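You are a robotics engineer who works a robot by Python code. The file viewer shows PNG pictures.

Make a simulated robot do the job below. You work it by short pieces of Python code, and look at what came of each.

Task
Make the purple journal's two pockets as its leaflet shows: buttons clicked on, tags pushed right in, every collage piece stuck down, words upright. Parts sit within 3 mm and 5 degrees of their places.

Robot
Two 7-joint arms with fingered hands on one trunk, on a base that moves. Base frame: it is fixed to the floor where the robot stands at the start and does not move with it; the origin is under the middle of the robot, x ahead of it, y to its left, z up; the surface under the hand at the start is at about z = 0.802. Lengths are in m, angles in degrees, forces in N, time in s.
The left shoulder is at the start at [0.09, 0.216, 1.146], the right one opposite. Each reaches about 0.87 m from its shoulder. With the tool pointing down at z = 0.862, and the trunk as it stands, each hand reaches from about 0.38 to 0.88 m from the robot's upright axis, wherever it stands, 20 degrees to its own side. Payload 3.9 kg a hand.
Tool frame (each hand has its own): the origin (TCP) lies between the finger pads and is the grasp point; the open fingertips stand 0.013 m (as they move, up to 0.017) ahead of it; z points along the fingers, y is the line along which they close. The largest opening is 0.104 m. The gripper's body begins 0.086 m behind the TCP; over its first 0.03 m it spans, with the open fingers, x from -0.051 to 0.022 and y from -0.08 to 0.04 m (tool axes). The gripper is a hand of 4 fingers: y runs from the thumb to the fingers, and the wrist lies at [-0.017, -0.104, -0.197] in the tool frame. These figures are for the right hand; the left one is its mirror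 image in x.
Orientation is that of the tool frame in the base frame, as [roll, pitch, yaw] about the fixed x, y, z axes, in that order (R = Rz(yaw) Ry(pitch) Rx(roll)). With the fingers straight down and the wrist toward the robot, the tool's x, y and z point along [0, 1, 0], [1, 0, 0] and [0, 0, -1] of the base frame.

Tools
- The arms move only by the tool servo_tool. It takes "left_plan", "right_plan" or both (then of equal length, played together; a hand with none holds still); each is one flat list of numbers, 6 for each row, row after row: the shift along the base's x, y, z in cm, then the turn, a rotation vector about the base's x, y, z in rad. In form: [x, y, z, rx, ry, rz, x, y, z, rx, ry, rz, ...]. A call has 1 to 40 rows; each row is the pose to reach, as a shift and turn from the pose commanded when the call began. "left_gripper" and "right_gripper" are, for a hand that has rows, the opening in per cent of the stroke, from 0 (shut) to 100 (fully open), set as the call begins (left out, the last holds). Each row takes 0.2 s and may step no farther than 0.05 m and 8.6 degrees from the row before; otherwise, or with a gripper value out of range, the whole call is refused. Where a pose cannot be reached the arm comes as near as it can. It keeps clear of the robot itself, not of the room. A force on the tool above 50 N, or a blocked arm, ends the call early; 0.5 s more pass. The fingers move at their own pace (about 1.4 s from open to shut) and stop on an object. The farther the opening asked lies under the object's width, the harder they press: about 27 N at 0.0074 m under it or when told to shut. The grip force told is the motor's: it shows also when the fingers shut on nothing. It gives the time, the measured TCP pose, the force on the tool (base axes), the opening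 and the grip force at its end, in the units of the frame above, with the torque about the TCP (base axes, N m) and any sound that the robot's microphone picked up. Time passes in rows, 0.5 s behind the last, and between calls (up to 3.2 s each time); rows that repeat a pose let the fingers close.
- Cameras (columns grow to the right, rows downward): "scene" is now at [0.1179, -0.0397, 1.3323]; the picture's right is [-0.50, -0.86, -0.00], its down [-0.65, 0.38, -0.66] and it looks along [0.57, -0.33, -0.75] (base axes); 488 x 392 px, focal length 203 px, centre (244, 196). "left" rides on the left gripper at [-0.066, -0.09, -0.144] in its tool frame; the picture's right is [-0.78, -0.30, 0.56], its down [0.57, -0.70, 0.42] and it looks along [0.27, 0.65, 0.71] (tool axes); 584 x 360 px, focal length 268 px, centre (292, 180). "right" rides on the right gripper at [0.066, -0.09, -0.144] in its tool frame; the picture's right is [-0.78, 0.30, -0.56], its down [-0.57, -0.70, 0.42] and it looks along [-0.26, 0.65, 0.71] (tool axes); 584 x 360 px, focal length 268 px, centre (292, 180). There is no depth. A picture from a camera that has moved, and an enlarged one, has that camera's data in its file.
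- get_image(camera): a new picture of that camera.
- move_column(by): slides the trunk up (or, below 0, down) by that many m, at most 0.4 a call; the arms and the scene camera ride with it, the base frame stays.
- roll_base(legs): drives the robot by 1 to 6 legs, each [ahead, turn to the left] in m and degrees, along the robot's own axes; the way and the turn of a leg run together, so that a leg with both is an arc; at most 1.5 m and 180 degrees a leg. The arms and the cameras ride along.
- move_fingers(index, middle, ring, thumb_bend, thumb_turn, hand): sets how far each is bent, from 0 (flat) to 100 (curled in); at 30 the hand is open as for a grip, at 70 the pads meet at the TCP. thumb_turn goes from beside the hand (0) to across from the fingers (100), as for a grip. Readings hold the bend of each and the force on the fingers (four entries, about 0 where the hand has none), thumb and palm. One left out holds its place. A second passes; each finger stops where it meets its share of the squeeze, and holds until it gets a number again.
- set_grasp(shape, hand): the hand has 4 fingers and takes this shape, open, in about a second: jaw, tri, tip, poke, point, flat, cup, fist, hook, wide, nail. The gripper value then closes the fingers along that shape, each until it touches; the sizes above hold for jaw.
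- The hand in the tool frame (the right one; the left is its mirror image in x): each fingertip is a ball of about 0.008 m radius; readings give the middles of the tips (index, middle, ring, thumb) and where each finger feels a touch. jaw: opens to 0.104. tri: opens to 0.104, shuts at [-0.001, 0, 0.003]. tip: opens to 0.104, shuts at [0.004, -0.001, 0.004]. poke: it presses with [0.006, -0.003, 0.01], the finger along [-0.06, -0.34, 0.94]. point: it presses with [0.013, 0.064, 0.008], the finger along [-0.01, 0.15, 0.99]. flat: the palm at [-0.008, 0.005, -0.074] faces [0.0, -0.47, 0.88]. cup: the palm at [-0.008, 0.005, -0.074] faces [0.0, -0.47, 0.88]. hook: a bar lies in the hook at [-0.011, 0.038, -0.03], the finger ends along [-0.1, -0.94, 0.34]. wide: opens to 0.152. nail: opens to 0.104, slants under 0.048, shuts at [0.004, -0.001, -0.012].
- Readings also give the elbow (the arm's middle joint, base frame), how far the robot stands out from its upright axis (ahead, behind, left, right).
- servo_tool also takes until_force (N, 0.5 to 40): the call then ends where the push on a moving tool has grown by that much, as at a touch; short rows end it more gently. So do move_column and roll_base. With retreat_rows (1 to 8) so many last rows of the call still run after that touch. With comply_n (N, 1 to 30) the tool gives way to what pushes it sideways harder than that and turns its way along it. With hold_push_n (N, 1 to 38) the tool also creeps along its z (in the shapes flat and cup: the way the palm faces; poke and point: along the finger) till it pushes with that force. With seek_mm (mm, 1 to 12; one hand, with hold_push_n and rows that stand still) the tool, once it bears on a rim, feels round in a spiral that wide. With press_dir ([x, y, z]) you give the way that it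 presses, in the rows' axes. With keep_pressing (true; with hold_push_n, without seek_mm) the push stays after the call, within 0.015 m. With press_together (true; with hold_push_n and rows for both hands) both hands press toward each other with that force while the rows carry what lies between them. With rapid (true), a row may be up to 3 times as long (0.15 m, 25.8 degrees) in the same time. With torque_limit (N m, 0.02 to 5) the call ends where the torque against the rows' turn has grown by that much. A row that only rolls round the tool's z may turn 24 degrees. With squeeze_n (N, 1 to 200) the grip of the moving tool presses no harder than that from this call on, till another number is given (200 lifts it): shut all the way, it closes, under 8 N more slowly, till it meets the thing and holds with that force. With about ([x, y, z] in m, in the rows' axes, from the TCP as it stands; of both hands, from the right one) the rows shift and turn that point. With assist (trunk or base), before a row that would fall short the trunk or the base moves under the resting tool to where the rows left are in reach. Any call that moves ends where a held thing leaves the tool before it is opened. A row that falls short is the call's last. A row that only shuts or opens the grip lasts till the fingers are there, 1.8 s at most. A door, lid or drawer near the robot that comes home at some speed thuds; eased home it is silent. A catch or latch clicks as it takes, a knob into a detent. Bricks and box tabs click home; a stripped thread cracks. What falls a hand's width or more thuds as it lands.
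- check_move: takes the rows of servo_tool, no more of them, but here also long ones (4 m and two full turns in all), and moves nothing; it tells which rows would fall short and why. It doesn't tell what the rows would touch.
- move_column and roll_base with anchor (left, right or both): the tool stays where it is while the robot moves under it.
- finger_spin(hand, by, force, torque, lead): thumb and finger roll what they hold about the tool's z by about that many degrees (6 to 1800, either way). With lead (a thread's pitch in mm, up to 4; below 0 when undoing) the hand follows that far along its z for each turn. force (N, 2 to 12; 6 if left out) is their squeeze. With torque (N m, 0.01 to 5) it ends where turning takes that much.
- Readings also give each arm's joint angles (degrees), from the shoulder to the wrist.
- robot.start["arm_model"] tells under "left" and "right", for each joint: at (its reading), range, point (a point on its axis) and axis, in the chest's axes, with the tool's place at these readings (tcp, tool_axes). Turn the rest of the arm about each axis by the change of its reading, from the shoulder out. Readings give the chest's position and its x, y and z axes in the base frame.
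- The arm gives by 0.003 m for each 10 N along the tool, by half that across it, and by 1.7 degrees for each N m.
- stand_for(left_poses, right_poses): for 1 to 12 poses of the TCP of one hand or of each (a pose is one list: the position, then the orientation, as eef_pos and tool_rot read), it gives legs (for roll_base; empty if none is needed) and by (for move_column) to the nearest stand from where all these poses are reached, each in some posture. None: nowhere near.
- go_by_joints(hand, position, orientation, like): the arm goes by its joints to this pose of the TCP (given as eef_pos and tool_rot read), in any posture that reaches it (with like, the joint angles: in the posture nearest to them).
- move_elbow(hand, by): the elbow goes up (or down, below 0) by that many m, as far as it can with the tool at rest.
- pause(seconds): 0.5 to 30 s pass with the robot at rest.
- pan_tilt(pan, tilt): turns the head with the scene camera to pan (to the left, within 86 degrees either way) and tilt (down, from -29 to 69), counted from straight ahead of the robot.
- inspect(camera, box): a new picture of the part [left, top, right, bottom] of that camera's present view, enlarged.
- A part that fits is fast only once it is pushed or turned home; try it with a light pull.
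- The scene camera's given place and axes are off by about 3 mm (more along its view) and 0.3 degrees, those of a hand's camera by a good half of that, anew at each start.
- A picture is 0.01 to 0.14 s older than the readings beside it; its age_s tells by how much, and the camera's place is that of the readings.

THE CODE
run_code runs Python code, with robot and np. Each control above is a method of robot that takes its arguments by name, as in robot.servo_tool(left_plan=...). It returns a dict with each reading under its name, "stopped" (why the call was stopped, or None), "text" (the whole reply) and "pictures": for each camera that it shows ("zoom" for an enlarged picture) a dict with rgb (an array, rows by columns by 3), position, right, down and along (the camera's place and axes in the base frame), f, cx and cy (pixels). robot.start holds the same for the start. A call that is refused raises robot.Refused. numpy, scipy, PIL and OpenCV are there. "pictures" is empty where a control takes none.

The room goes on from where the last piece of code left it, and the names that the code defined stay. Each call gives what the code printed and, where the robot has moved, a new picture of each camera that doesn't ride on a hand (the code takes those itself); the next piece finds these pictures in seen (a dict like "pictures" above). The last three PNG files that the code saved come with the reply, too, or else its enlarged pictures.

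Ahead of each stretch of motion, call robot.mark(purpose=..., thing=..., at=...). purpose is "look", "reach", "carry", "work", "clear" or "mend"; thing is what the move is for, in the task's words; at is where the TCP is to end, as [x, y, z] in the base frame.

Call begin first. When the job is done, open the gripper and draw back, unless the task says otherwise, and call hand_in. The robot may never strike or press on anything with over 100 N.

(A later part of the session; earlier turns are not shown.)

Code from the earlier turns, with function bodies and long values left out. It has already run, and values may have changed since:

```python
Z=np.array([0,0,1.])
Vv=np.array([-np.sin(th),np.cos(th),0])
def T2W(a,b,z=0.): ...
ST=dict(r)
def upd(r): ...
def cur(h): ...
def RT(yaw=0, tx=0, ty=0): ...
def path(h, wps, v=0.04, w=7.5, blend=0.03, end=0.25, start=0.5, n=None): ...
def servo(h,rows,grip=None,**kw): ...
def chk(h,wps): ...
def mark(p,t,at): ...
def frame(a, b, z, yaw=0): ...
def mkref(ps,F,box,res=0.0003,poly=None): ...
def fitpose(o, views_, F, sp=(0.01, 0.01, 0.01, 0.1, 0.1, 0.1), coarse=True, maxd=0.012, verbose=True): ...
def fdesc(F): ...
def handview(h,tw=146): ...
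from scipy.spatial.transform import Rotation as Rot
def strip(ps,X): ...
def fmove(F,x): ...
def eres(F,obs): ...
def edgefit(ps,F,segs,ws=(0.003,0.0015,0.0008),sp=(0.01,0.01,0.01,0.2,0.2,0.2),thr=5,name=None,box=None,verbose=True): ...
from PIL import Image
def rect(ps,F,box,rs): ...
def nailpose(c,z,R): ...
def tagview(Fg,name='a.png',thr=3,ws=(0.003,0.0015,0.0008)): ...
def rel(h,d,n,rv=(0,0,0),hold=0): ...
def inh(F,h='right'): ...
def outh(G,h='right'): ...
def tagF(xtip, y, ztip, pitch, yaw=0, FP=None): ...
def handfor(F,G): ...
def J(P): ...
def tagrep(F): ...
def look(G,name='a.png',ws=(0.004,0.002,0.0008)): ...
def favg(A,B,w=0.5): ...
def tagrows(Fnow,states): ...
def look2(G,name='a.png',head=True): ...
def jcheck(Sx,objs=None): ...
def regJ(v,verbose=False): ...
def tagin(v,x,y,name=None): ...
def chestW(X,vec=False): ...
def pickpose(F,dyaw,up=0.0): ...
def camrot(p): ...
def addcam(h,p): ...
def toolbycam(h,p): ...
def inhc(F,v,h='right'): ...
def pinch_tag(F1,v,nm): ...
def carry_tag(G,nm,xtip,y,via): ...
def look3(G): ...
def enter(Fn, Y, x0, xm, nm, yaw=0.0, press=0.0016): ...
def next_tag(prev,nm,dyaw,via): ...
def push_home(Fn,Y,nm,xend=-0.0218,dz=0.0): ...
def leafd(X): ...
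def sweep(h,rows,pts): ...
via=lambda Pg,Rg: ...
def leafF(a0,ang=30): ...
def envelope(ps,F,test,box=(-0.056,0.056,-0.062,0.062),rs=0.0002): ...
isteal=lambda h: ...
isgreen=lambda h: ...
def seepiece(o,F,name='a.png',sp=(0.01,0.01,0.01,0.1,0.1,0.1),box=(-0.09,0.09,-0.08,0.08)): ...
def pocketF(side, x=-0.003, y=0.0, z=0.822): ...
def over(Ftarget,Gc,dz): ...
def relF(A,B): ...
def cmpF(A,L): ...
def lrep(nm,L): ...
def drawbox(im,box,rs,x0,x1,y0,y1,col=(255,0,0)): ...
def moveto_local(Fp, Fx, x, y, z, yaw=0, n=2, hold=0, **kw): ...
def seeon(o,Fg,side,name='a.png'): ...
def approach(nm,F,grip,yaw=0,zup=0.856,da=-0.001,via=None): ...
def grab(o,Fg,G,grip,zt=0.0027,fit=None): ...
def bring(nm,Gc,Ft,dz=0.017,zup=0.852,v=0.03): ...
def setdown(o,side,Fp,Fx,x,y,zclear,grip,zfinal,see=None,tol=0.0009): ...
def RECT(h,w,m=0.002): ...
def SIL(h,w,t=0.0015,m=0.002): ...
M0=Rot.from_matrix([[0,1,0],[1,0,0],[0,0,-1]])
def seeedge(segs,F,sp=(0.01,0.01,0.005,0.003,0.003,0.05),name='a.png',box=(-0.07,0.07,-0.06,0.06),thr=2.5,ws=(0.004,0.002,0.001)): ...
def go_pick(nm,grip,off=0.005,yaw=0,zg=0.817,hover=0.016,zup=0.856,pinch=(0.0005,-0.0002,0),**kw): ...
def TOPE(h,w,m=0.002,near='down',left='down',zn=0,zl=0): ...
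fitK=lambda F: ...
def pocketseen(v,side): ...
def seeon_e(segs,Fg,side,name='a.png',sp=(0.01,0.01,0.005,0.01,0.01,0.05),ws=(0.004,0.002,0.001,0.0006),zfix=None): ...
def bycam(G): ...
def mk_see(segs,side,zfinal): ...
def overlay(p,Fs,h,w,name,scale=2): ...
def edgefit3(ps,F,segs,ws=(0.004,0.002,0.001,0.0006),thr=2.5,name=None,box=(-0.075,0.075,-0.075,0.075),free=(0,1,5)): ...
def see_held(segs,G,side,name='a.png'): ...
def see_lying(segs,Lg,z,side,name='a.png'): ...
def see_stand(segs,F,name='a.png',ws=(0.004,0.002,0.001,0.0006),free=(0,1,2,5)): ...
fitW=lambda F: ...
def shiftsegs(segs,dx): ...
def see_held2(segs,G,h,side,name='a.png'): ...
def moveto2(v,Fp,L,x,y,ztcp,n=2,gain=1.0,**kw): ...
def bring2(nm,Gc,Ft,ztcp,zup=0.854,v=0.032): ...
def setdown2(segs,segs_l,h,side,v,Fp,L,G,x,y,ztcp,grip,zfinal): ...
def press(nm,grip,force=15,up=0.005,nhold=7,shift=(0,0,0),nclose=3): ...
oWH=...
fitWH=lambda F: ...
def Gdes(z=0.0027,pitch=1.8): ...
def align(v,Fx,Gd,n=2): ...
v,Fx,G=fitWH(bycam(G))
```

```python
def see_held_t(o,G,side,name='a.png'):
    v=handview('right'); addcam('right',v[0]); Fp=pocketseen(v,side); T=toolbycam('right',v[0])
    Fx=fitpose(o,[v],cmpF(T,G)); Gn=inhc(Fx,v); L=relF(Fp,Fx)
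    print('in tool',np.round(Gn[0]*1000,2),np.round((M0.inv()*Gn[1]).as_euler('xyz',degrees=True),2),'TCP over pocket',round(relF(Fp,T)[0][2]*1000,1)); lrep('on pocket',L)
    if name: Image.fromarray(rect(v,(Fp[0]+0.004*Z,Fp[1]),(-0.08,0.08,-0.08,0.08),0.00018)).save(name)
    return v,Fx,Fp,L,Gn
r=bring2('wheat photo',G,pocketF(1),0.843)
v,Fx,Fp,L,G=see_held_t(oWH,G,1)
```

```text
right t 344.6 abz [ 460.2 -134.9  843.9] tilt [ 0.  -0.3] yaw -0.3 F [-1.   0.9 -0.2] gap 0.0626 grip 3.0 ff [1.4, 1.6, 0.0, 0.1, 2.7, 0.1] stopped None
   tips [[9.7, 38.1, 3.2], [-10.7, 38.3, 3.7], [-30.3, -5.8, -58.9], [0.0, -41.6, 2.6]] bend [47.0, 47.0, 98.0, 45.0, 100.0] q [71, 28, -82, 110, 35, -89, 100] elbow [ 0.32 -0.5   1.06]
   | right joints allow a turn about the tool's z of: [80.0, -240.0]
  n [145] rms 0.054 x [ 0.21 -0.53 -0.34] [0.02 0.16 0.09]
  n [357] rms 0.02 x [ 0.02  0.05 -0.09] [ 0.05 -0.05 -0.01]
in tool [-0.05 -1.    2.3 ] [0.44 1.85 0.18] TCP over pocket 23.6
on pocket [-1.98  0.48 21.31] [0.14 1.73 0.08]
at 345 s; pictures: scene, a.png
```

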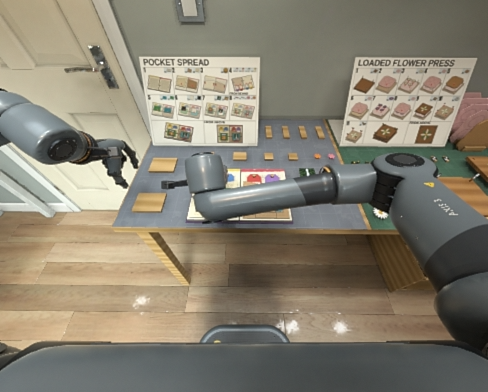

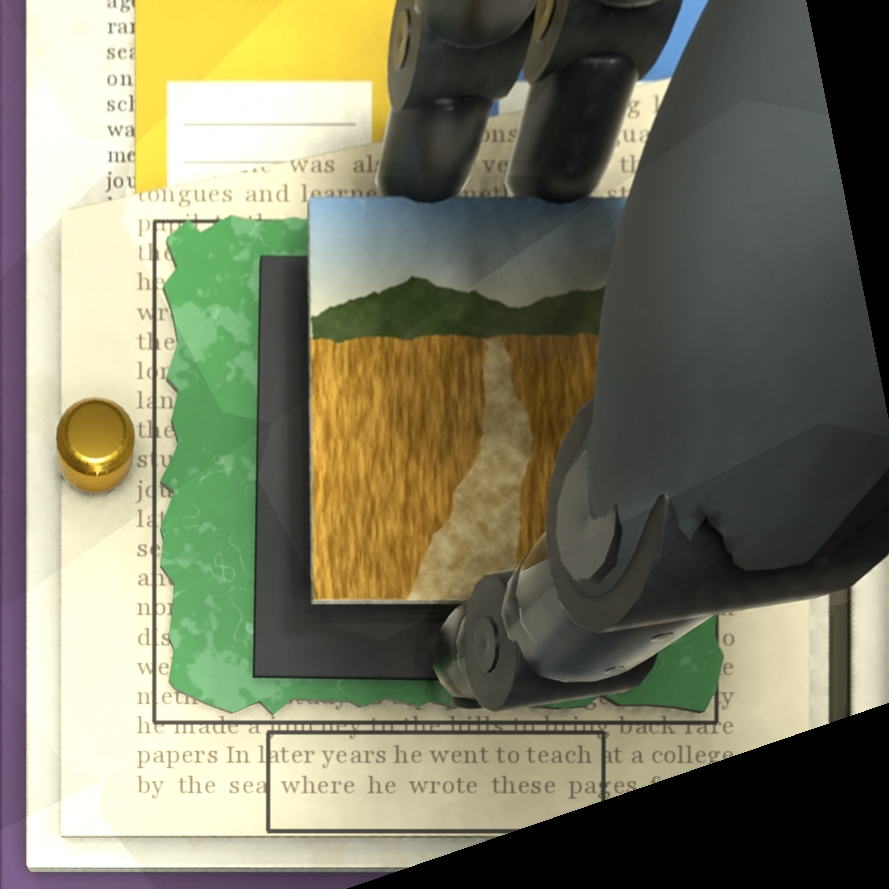

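```python
def see_lying_t(o,Lg,z,side,name='a.png'):
    v=handview('right'); addcam('right',v[0]); Fp=pocketseen(v,side)
    Fx=fitpose(o,[v],cmpF(Fp,(np.array([Lg[0][0],Lg[0][1],z]),Rot.from_euler('z',Lg[1].as_euler('xyz')[2])))); L=relF(Fp,Fx); lrep('lies at',L)
    if name: Image.fromarray(rect(v,(Fp[0]+0.004*Z,Fp[1]),(-0.08,0.08,-0.08,0.08),0.00018)).save(name)
    return v,Fx,Fp,L
def setdown_t(o,side,v,Fp,L,G,x,y,ztcp,grip,zfinal):
    moveto2(v,Fp,L,x,y,ztcp)
    v,Fx,Fp,L,G=see_held_t(o,G,side)
    if np.hypot(L[0][0]-x,L[0][1]-y)>0.001:
        moveto2(v,Fp,L,x,y,ztcp,n=1,gain=0.8); v,Fx,Fp,L,G=see_held_t(o,G,side)
    if np.hypot(L[0][0]-x,L[0][1]-y)>0.0015: print('NOT RELEASED'); return v,Fx,Fp,L
    servo('right',rel('right',[0,0,0],1,hold=1),grip=grip)
    return see_lying_t(o,L,zfinal,side)
v,Fx,Fp,L=setdown_t(oWH,1,v,Fp,L,G,-0.0032,0.0,0.0166,72,0.0045)
```

```text
right t 345.4 abz [ 460.1 -135.3  836.9] tilt [ 0.  -0.2] yaw -0.3 F [0.7 0.2 0.4] gap 0.062 grip 3.3 ff [1.4, 1.4, 0.1, 0.0, 2.8, 0.0] stopped None
   tips [[9.7, 38.1, 3.2], [-10.7, 38.3, 3.7], [-30.3, -5.8, -58.9], [0.0, -41.6, 2.6]] bend [47.0, 47.0, 98.0, 46.0, 99.0] q [70, 28, -83, 109, 34, -88, 100] elbow [ 0.32 -0.5   1.05]
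   | right joints allow a turn about the tool's z of: [80.0, -240.0]
  n [141] rms 0.059 x [-0.52 -0.15  0.21] [-0.07  0.21  0.07]
  n [357] rms 0.022 x [-0.03  0.3   0.09] [ 0.07  0.12 -0.47]
in tool [ 0.25 -1.02  2.21] [ 0.5   1.98 -0.29] TCP over pocket 16.3
on pocket [-2.79 -0.11 14.13] [ 0.26  1.84 -0.36]
right t 346.8 abz [ 460.1 -135.2  837.1] tilt [ 0.  -0.2] yaw -0.3 F [ 0.8 -0.3  0.4] gap 0.0744 grip 0.1 ff [0.0, 0.1, 0.0, 0.1, 0.1, 0.0] stopped None
   tips [[10.8, 45.2, 3.9], [-11.2, 44.5, 4.7], [-30.4, -7.0, -53.6], [-0.2, -46.8, 2.2]] bend [41.0, 41.0, 95.0, 41.0, 99.0] q [70, 28, -83, 109, 34, -88, 100] elbow [ 0.32 -0.5   1.05]
   | right joints allow a turn about the tool's z of: [80.0, -240.0]
  n [126] rms 0.059 x [-0.52 -0.19  0.32] [-0.08  0.17  0.06]
  n [380] rms 0.018 x [-0.09 -0.06 -0.33] [ 0.03 -0.26 -0.05]
lies at [-2.88 -0.17  4.17] [ 0.03 -0.26 -0.41]
at 347 s; pictures: scene, a.png
```

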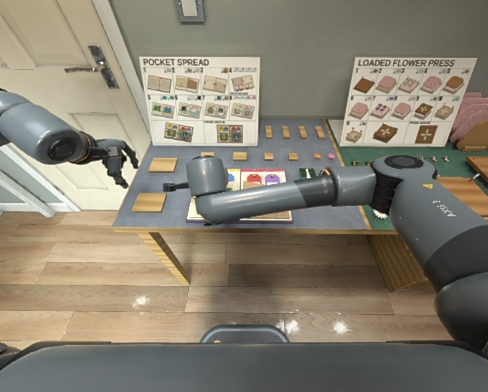

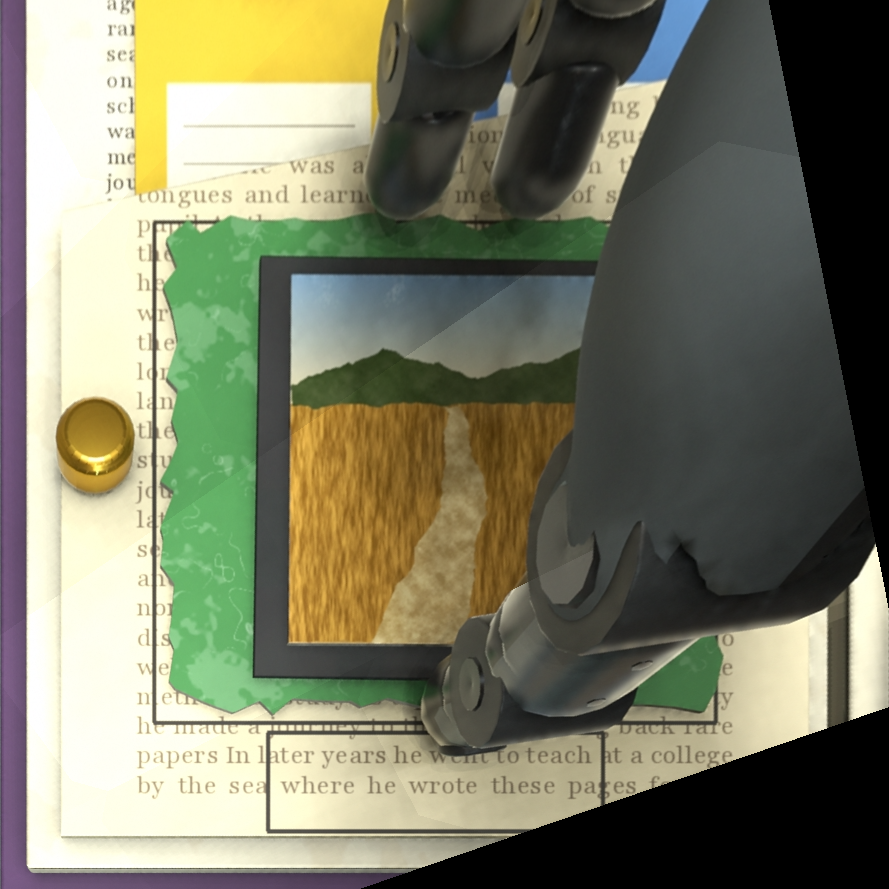

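```python
LWH=L
r=press('wheat photo',32)
v,Fx,Fp,L=see_lying_t(oWH,LWH,0.0042,1,name='b.png'); LWH=L
def go_pick2(nm,F,Gd,grip,off=0.009,hover=0.016,zup=0.857,**kw):
    P,R=cur('right'); Pg,Rg=handfor(F,Gd); mark('reach',nm,Pg)
    u=(Pg-P)*[1,1,0]; u/=np.linalg.norm(u)
    P1=P.copy(); P1[2]=zup; P2=Pg-0.014*u; P2[2]=zup
    rows=path('right',[(P1,None),(P2,Rg),(Pg+hover*Z,Rg)],v=0.04)
    rows=np.vstack([[0,0,0.8,0,0,0],rows]); rows[:,2]+=off*100
    return servo('right',rows,grip=grip,**kw)
Fwf=frame(0.571,-0.4489,0.8138,-0.2)
r=go_pick2('waterfall photo',Fwf,Gdes(),73)
v=handview('right'); addcam('right',v[0])
PH3=[((0.033,0.026),(0.033,-0.026),'step'),((-0.033,0.026),(-0.033,0.0),'down',-0.0015),((0.031,0.028),(-0.031,0.028),'down',-0.0015),((0.031,-0.028),(0.012,-0.028),'step')]
Fx=edgefit3(v,Fwf,PH3,ws=(0.004,0.002,0.001,0.0007),name='a.png',box=(-0.04,0.04,-0.04,0.04),free=(0,1,2,5)); G=inhc(Fx,v); print(fdesc(Fx),G[0]*1000)
```

```text
right t 347.3 abz [ 459.2 -135.4  841.8] tilt [ 0.  -0.2] yaw -0.3 F [0.7 0.7 0. ] gap 0.0744 grip 0.1 ff [0.1, 0.0, 0.0, 0.0, 0.0, 0.0] stopped None
   tips [[10.8, 45.2, 3.9], [-11.2, 44.5, 4.7], [-30.4, -7.0, -53.6], [-0.2, -46.8, 2.2]] bend [41.0, 41.0, 95.0, 41.0, 99.0] q [70, 28, -82, 110, 34, -89, 100] elbow [ 0.32 -0.5   1.06]
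   | right joints allow a turn about the tool's z of: [80.0, -240.0]
right t 349.0 abz [ 459.2 -135.4  841.7] tilt [ 0.  -0.3] yaw -0.3 F [-0.   0.1  0.7] gap 0.0323 grip 0.1 ff [0.0, 0.0, 0.0, 0.0, 0.0, 0.0] stopped None
   tips [[9.3, 23.6, 4.0], [-12.0, 24.7, 4.7], [-30.4, -7.0, -53.6], [0.1, -25.1, 3.7]] bend [57.0, 57.0, 95.0, 58.0, 100.0] q [70, 28, -82, 110, 34, -89, 100] elbow [ 0.32 -0.5   1.06]
   | right joints allow a turn about the tool's z of: [80.0, -240.0]
right t 350.9 abz [ 459.  -134.8  837.4] tilt [-0.3 -0. ] yaw -0.3 F [-1.9 -2.7 17.7] gap 0.0311 grip 0.1 ff [4.3, 1.9, 0.0, 0.1, 9.8, 0.0] stopped None
   tips [[9.3, 23.6, 4.0], [-11.3, 24.4, 4.5], [-30.4, -7.0, -53.6], [-1.3, -24.4, 3.2]] bend [57.0, 57.0, 95.0, 58.0, 100.0] q [70, 27, -83, 109, 34, -88, 100] elbow [ 0.32 -0.5   1.05]
   | right joints allow a turn about the tool's z of: [80.0, -240.0]
['right_mean force: [-0.35, -1.64, 12.39]', 'right_touch: [[0.0135, 0.0249, 0.013], [-0.0124, 0.022, 0.0132], -, [0.0029, -0.0293, 0.0127]]']
  n [149] rms 0.054 x [0.18 0.37 1.23] [-0.07  0.14  0.04]
  n [304] rms 0.028 x [-0.07  0.05 -0.02] [-0.05 -0.51 -0.12]
lies at [-2.94 -0.12  4.18] [-0.05 -0.51 -0.53]
right t 353.7 abz [ 571.2 -448.5  832.2] tilt [-1.5 -0.2] yaw -0.7 F [-0.6  0.4  0.2] gap 0.0773 grip 0.1 ff [0.1, 0.1, 0.1, 0.1, 0.0, 0.0] stopped None
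   tips [[11.0, 44.7, 4.0], [-10.9, 46.3, 3.4], [-30.4, -7.0, -53.6], [0.4, -47.3, 3.6]] bend [41.0, 41.0, 95.0, 40.0, 99.0] q [58, 73, -76, 113, 39, -54, 74] elbow [ 0.2  -0.69  1.1 ]
   | right joints allow a turn about the tool's z of: [120.0, -210.0]
  edges 39 inl 38 med mm 0.023 far/near res -0.01 0.0
[ 569.93 -447.76  813.56    0.      0.     -0.12] [ 0.49449704 -1.33219902 19.25056328]
at 354 s; pictures: scene, b.png, a.png
```

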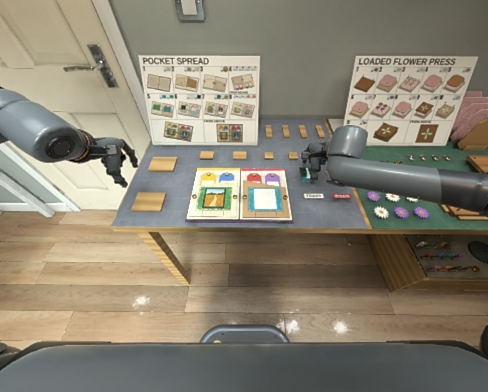

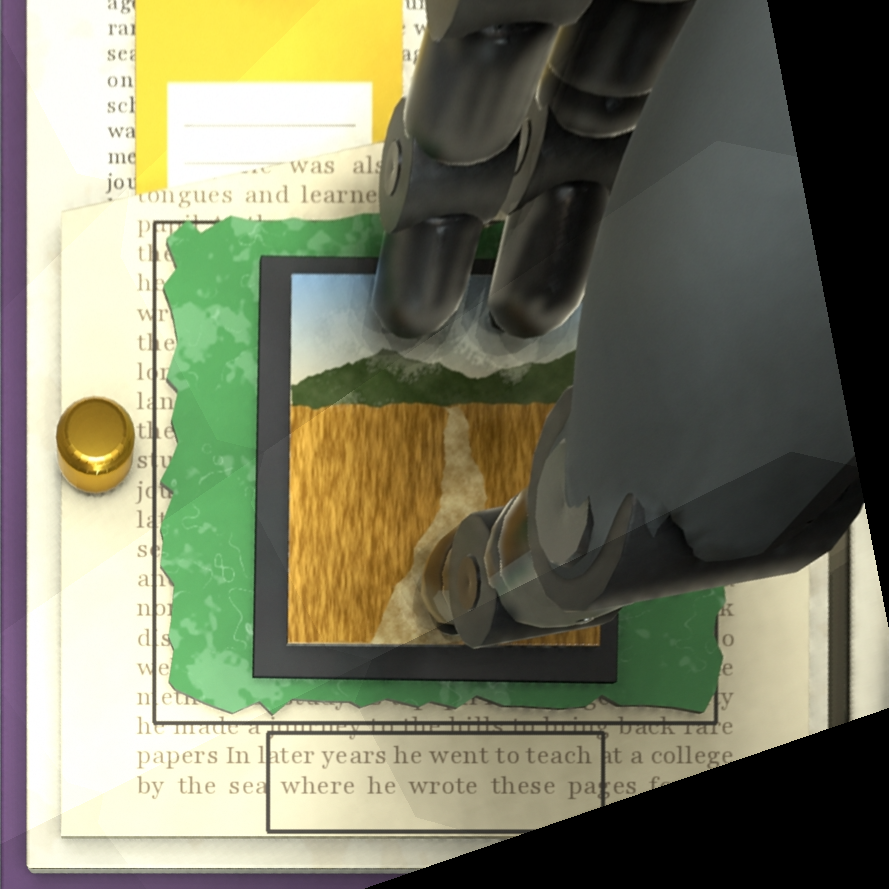

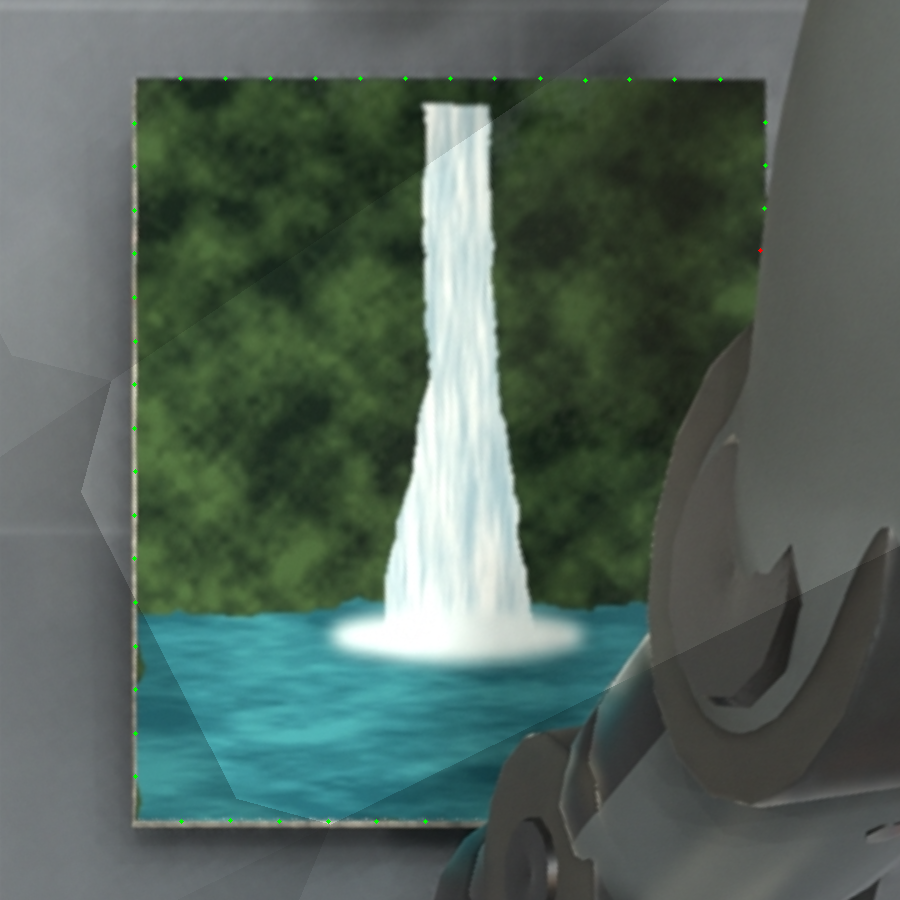

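```python
oWF=mkref(v,Fx,(-0.036,0.036,-0.031,0.031),res=0.00015,poly=[[(-0.031,0.026),(0.031,0.026),(0.031,-0.024),(0.012,-0.022),(0.0,-0.014),(-0.016,-0.013),(-0.024,-0.002),(-0.031,0.0)]]); print(len(oWF.pts))
fitWF=lambda F:seepiece(oWF,F,box=(-0.07,0.07,-0.06,0.06))
align(v,Fx,Gdes(0.0028),n=3)
v,Fx,G=fitWF(Fx)
e=G[0]-Gdes(0.0028)[0]; pit=(M0.inv()*G[1]).as_euler('xyz',degrees=True)[1]
if abs(e[2])>0.0007 or abs(pit-1.8)>0.5:
    align(v,Fx,Gdes(0.0028),n=1); v,Fx,G=fitWF(Fx); e=G[0]-Gdes(0.0028)[0]
if abs(e[2])<0.0008:
    r=servo('right',rel('right',[0,0,0],1,hold=2),grip=55,squeeze_n=3)
    v,Fx,G=fitWF(Fx); print([l for l in ST['text'].split('\n') if 'right_touch' in l])
```

```text
52
right t 354.6 abz [ 570.  -448.6  816.5] tilt [-2.  -0.3] yaw -0.2 F [-0.2 -1.2  0.5] gap 0.0773 grip 0.0 ff [0.0, 0.1, 0.0, 0.0, 0.1, 0.0] stopped None
   tips [[11.0, 44.7, 4.0], [-10.9, 46.3, 3.4], [-30.4, -7.0, -53.6], [0.4, -47.3, 3.6]] bend [41.0, 41.0, 95.0, 40.0, 99.0] q [56, 72, -76, 112, 36, -52, 75] elbow [ 0.2  -0.69  1.1 ]
   | right joints allow a turn about the tool's z of: [120.0, -40.0]
  n [48] rms 0.011 x [ 1.66 -0.88  1.11] [-0.15 -0.12  0.  ]
piece [ 571.59 -448.64  814.67   -0.15   -0.12   -0.12] in tool [ 0.64 -0.32  2.97] rot [0.12 1.91 0.06]
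right t 355.9 abz [ 570.1 -448.3  816.1] tilt [-2.  -0.2] yaw -0.2 F [-0.7  0.2 -0.1] gap 0.064 grip 2.7 ff [0.8, 1.6, 0.0, 0.0, 3.0, 0.1] stopped None
   tips [[9.7, 39.1, 4.3], [-10.8, 38.8, 4.2], [-30.1, -7.0, -58.1], [-0.2, -40.4, 2.9]] bend [46.0, 46.0, 98.0, 45.0, 100.0] q [56, 72, -76, 112, 36, -52, 75] elbow [ 0.2  -0.69  1.1 ]
   | right joints allow a turn about the tool's z of: [120.0, -40.0]
  n [48] rms 0.015 x [-0.11  0.11 -0.01] [ 0.03  0.04 -0.03]
piece [ 571.49 -448.53  814.66   -0.12   -0.07   -0.15] in tool [ 0.31 -0.33  2.59] rot [0.1  1.93 0.01]
['right_touch: [[0.0099, 0.0312, 0.0033], [-0.0112, 0.0323, 0.004], -, [0.0014, -0.036, 0.0049]]']
at 356 s; pictures: scene, a.png
```

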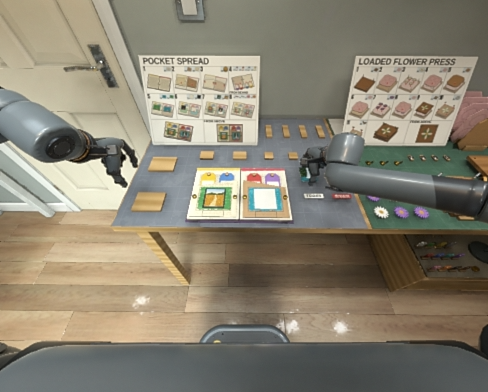

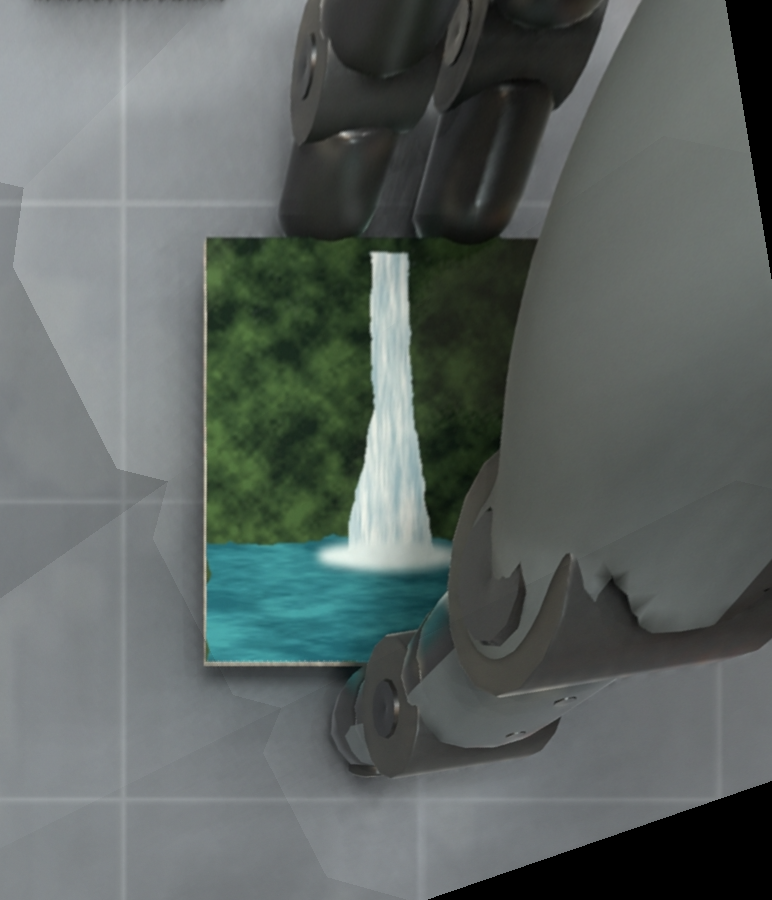

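```python
r=bring2('waterfall photo',G,pocketF(-1),0.843)
v,Fx,Fp,L,G=see_held_t(oWF,G,-1)
```

```text
right t 358.1 abz [ 458.5 -291.8  843.3] tilt [ 0.  -0.2] yaw -0.1 F [0.7 0.7 0.2] gap 0.0639 grip 3.0 ff [1.1, 1.4, 0.0, 0.1, 2.2, 0.0] stopped None
   tips [[9.7, 39.1, 4.3], [-11.0, 39.0, 3.3], [-29.9, -7.6, -58.9], [-0.2, -40.4, 2.9]] bend [46.0, 46.0, 98.0, 45.0, 100.0] q [60, 58, -79, 130, 30, -80, 93] elbow [ 0.25 -0.64  1.07]
   | right joints allow a turn about the tool's z of: [80.0, -250.0]
  n [174] rms 0.081 x [-1.2   0.49  1.15] [0.15 0.18 0.02]
  n [48] rms 0.014 x [-0.07  0.07  0.24] [-1.18  0.12 -0.21]
in tool [ 0.39 -0.38  2.34] [-1.09  2.05 -0.2 ] TCP over pocket 22.5
on pocket [-1.33 -0.86 20.18] [-1.43  1.99 -0.12]
at 358 s; pictures: scene, a.png
```

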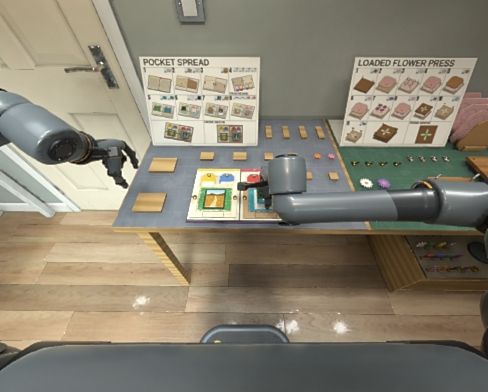

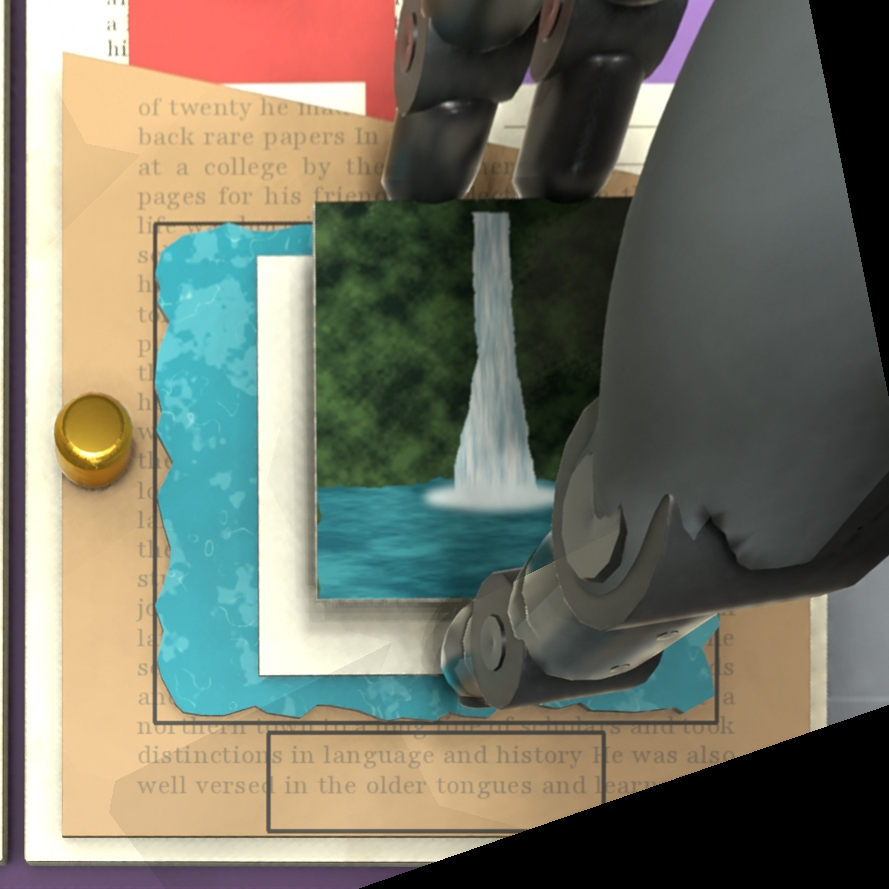

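```python
v,Fx,Fp,L=setdown_t(oWF,-1,v,Fp,L,G,-0.0028,0.0002,0.0165,72,0.0042)
```

```text
right t 359.0 abz [ 457.6 -292.   837. ] tilt [ 0.1 -0.2] yaw -0.1 F [ 0.1 -0.2 -0.1] gap 0.0639 grip 2.6 ff [1.0, 1.5, 0.0, 0.1, 2.3, 0.0] stopped None
   tips [[9.7, 39.1, 4.3], [-11.0, 39.0, 3.3], [-29.9, -7.6, -58.9], [-0.2, -40.4, 2.9]] bend [46.0, 46.0, 98.0, 45.0, 100.0] q [60, 58, -80, 129, 30, -79, 93] elbow [ 0.26 -0.64  1.07]
   | right joints allow a turn about the tool's z of: [80.0, -250.0]
  n [167] rms 0.086 x [-0.48  0.8   1.21] [0.15 0.11 0.11]
  n [48] rms 0.02 x [-0.01  0.01  0.02] [ 0.    0.03 -0.01]
in tool [ 0.4  -0.39  2.32] [-1.09  2.08 -0.21] TCP over pocket 16.9
on pocket [-2.92 -0.24 14.57] [-1.35  2.13 -0.11]
right t 360.4 abz [ 457.8 -291.9  836.9] tilt [ 0.  -0.2] yaw -0.1 F [-1.1  1.4  0.3] gap 0.0746 grip 0.0 ff [0.0, 0.0, 0.1, 0.1, 0.0, 0.0] stopped None
   tips [[10.4, 44.4, 4.2], [-10.5, 44.8, 3.5], [-29.4, -6.9, -54.0], [0.4, -45.5, 3.4]] bend [41.0, 42.0, 95.0, 41.0, 99.0] q [60, 58, -80, 129, 30, -79, 93] elbow [ 0.26 -0.64  1.07]
   | right joints allow a turn about the tool's z of: [80.0, -250.0]
  n [153] rms 0.093 x [-0.48  0.88  1.29] [0.14 0.14 0.1 ]
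  n [49] rms 0.014 x [ 0.29 -0.53 -0.25] [-0.34  0.01 -0.28]
lies at [-2.63 -0.77  3.95] [-0.34  0.   -0.4 ]
at 360 s; pictures: scene, a.png
```

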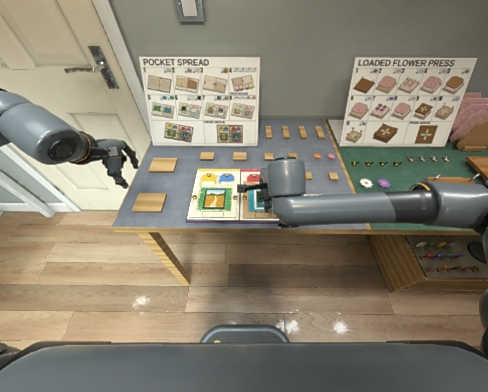

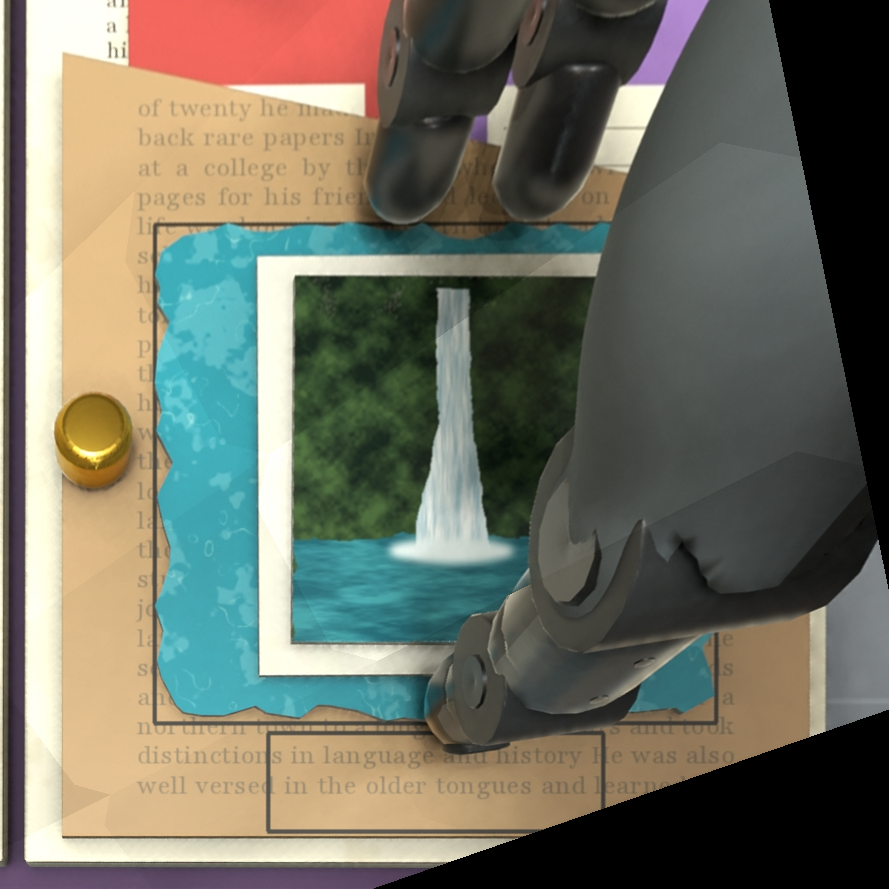

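```python
LWF=L
r=press('waterfall photo',32)
v,Fx,Fp,L=see_lying_t(oWF,LWF,0.004,-1,name='b.png'); LWF=L
def Gn(z,pitch=0,yaw=0): return (np.array([0.0044,-0.0015,z]),M0*Rot.from_euler('xyz',[0,pitch,yaw],degrees=True))
Froam=frame(0.4762,-0.4486,0.8136,-0.2)
Pg,Rg=handfor(Froam,Gn(-0.0065))
mark('reach','word roam',Pg)
P,R=cur('right')
rows=np.vstack([[0,0,0.8,0,0,0],path('right',[(P+0.02*Z,None),(Pg+0.05*Z+0.05*Vv,Rg)],v=0.04)]); rows[:,2]+=0.9
r=servo('right',rows)
r=upd(robot.set_grasp(shape='nail',hand='right'))
r=servo('right',path('right',[(Pg+0.04*Z+0.008*Vv,Rg),(Pg+0.016*Z,Rg)],n=7),grip=26)
v=handview('right'); addcam('right',v[0])
Image.fromarray(rect(v,Froam,(-0.04,0.05,-0.05,0.05),0.0001)).save('a.png')
```

```text
right t 360.9 abz [ 457.1 -291.5  842.8] tilt [ 0.  -0.2] yaw -0.1 F [1.1 0.2 0.1] gap 0.0746 grip 0.1 ff [0.0, 0.0, 0.0, 0.1, 0.0, 0.0] stopped None
   tips [[10.4, 44.4, 4.2], [-10.5, 44.8, 3.5], [-29.4, -6.9, -54.0], [0.4, -45.5, 3.4]] bend [41.0, 42.0, 95.0, 41.0, 99.0] q [60, 58, -79, 130, 30, -80, 93] elbow [ 0.25 -0.64  1.07]
   | right joints allow a turn about the tool's z of: [80.0, -250.0]
right t 362.8 abz [ 457.  -291.5  842.6] tilt [ 0.  -0.2] yaw -0.1 F [ 1.  -0.2  0.9] gap 0.0318 grip 0.1 ff [0.0, 0.0, 0.0, 0.0, 0.0, 0.1] stopped None
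   tips [[9.4, 23.7, 4.4], [-10.9, 23.6, 3.9], [-29.4, -6.9, -54.0], [1.0, -25.0, 3.5]] bend [57.0, 58.0, 95.0, 59.0, 100.0] q [60, 58, -79, 130, 30, -80, 93] elbow [ 0.25 -0.64  1.07]
   | right joints allow a turn about the tool's z of: [80.0, -250.0]
right t 364.7 abz [ 459.  -289.9  835.9] tilt [-0.4  0.2] yaw -0.0 F [-1.1 -0.7 15.1] gap 0.0332 grip 0.1 ff [2.4, 4.4, 0.0, 0.0, 8.1, 0.0] stopped None
   tips [[9.4, 23.7, 4.4], [-10.9, 23.6, 3.9], [-29.4, -6.9, -54.0], [0.2, -25.7, 3.3]] bend [58.0, 57.0, 95.0, 56.0, 100.0] q [59, 57, -80, 129, 29, -79, 93] elbow [ 0.25 -0.64  1.07]
   | right joints allow a turn about the tool's z of: [80.0, -250.0]
['right_mean force: [-0.56, -1.3, 11.75]', 'right_touch: [[0.0138, 0.0241, 0.0138], [-0.0122, 0.0222, 0.013], -, [0.0033, -0.0297, 0.0131]]']
  n [173] rms 0.084 x [ 0.25  0.55 -0.56] [0.11 0.16 0.02]
  n [34] rms 0.029 x [ 0.22 -0.15 -0.62] [-0.39 -0.3  -0.06]
lies at [-2.41 -0.92  3.38] [-0.39 -0.3  -0.45]
right t 366.4 abz [ 475.4 -406.1  859.4] tilt [ 0.4 -0.1] yaw -0.1 F [ 0.6 -0.3  0.7] gap 0.0306 grip 0.0 ff [0.0, 0.0, 0.0, 0.1, 0.0, 0.0] stopped None
   tips [[9.4, 23.7, 4.4], [-10.9, 23.6, 3.9], [-29.4, -6.9, -54.0], [0.0, -25.1, 3.6]] bend [57.0, 57.0, 95.0, 59.0, 100.0] q [54, 79, -73, 133, 36, -65, 83] elbow [ 0.18 -0.71  1.12]
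   | right joints allow a turn about the tool's z of: [100.0, -240.0]
right t 369.4 abz [ 478.4 -452.1  821.2] tilt [ 0.  -0.2] yaw -0.0 F [ 0.7  0.1 -0.1] gap 0.0275 grip 0.0 ff [0.0, 0.0, 0.0, 0.1, 0.1, 0.1] stopped None
   tips [[9.5, 18.4, -11.9], [-10.6, -4.6, -46.4], [-29.4, -6.9, -54.0], [0.8, -22.7, -13.0]] bend [72.0, 93.0, 95.0, 50.0, 100.0] q [48, 83, -74, 130, 31, -56, 82] elbow [ 0.15 -0.72  1.12]
   | right joints allow a turn about the tool's z of: [100.0, -40.0]
at 369 s; pictures: scene, b.png, a.png
```

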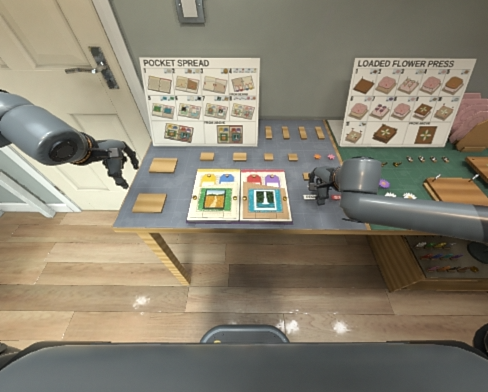

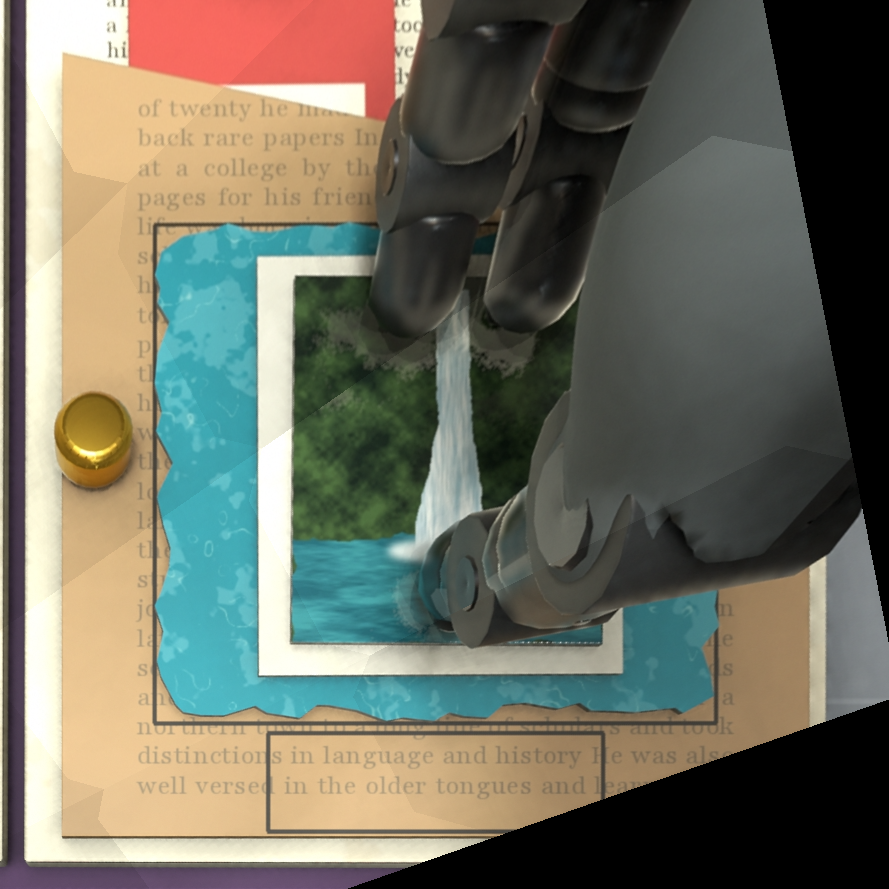

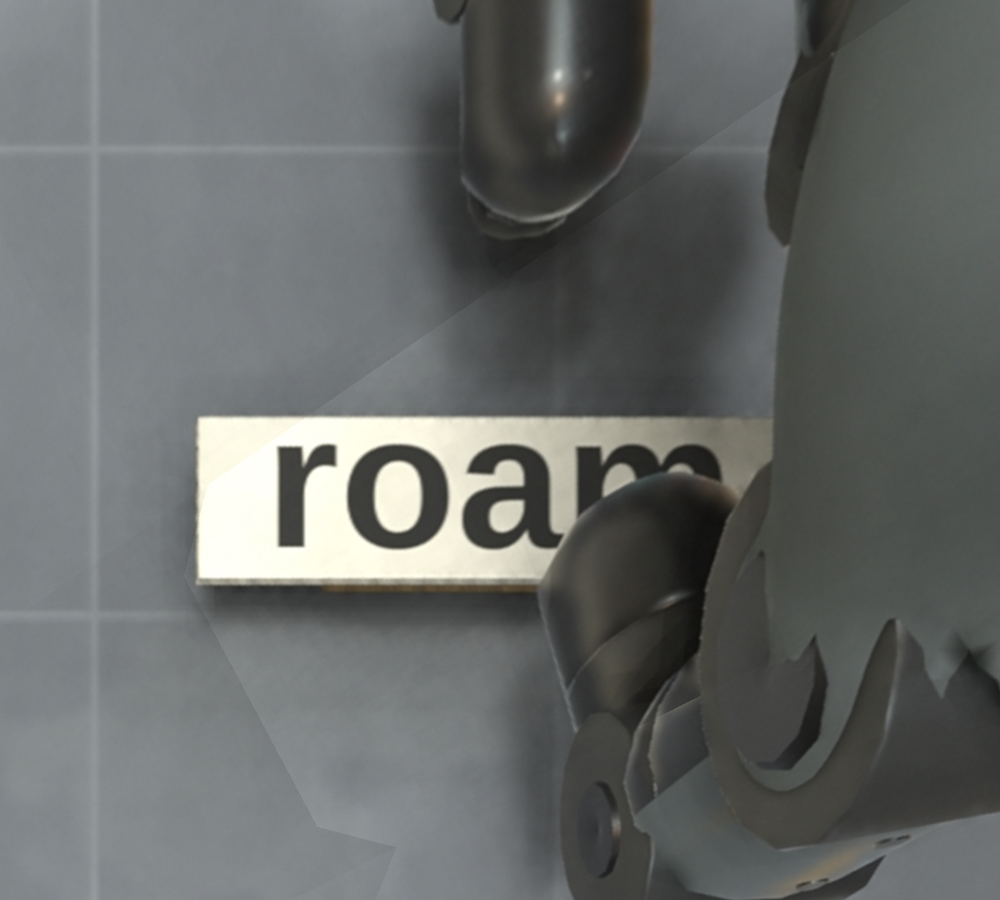

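```python
def WORD(near='down',zn=-0.00075,left='down',zl=-0.0005):
    return [((0.008,0.028),(0.008,-0.028),'step'),((-0.008,0.028),(-0.008,0.0),near,zn),((0.006,0.03),(0.002,0.03),left,zl),((0.002,0.03),(-0.002,0.03),left,zl),((-0.002,0.03),(-0.006,0.03),left,zl)]
WR=WORD()
def see_word(segs,F,name='a.png',box=(-0.03,0.04,-0.04,0.04),ws=(0.003,0.0015,0.0008)):
    v=handview('right'); addcam('right',v[0]); T=toolbycam('right',v[0]); P,R=cur('right')
    dz=(T[0][2]-P[2])/2   # half of the two readings' disagreement
    O=F[0].copy(); O[2]=0.8135+dz
    Fx=edgefit3(v,(O,Rot.from_euler('z',F[1].as_euler('xyz')[2])),segs,ws=ws,name=name,box=box); G=inhc(Fx,v)
    print('piece',np.round(fdesc(Fx),2),'in tool',np.round(G[0]*1000,2),np.round((M0.inv()*G[1]).as_euler('xyz',degrees=True),2),'dz',round(dz*2000,2)); return v,Fx,G
v,Fx,G=see_word(WR,Froam)
for b in (-0.135,-0.292):
    print(chk('right',[(T2W(0.47,-0.45,0.85),RT(-14)),(T2W(0.40,b,0.85),RT(-14)),(T2W(0.40,b,0.816),RT(-14))]))
```

```text
edges 24 inl 22 med mm 0.019 far/near res 0.0 -0.18
piece [ 476.26 -448.41  813.95    0.      0.     -0.27] in tool [ 3.9  -3.21  8.15] [ 0.03  0.02 -0.16] dz 0.9
every row is in reach
right fingertips at the last pose, as now bent (base frame): [[0.398, -0.189, 0.829], [0.369, -0.199, 0.863], [0.359, -0.215, 0.871], [0.356, -0.18, 0.83]]
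None
every row is in reach
right fingertips at the last pose, as now bent (base frame): [[0.376, -0.344, 0.829], [0.347, -0.354, 0.863], [0.337, -0.371, 0.871], [0.334, -0.336, 0.83]]
None
at 369 s; pictures: scene, a.png
```

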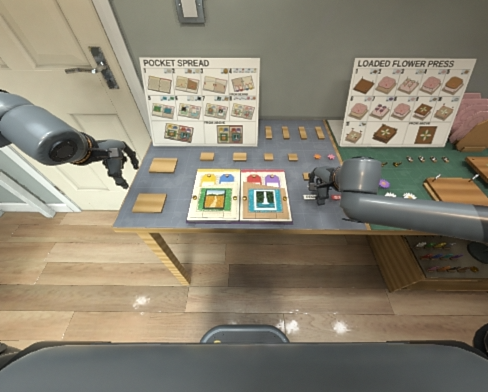

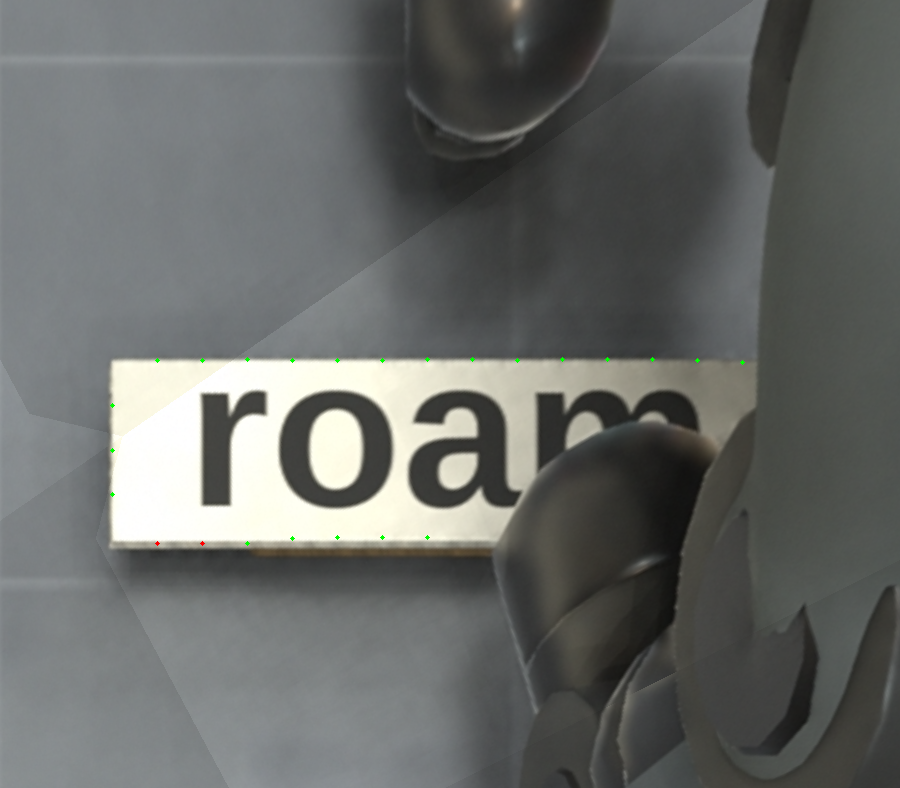

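```python
def Gn(z,pitch=0,yaw=0): return (np.array([0.0044,-0.0022,z]),M0*Rot.from_euler('xyz',[0,pitch,yaw],degrees=True))
WR=WORD(zn=0,zl=-0.0003)
align(v,Fx,Gn(-0.0062,0,14),n=4)
v,Fx,G=see_word(WR,Fx)
```

```text
right t 370.6 abz [ 474.8 -452.2  808.9] tilt [0.2 0.1] yaw -14.7 F [0.6 0.9 0.2] gap 0.0274 grip 0.1 ff [0.1, 0.1, 0.1, 0.1, 0.1, 0.0] stopped None
   tips [[8.6, 19.9, -12.4], [-11.1, -3.3, -44.5], [-29.4, -6.9, -54.0], [1.6, -22.2, -13.2]] bend [71.0, 93.0, 95.0, 50.0, 100.0] q [48, 78, -75, 129, 28, -68, 96] elbow [ 0.17 -0.71  1.1 ]
   | right joints allow a turn about the tool's z of: [90.0, -50.0]
  edges 23 inl 23 med mm 0.074 far/near res -0.06 0.09
piece [ 475.21 -449.48  812.65    0.      0.     -0.08] in tool [ 4.04 -2.1  -5.44] [-0.15 -0.09 14.6 ] dz -1.71
at 371 s; pictures: scene, a.png
```

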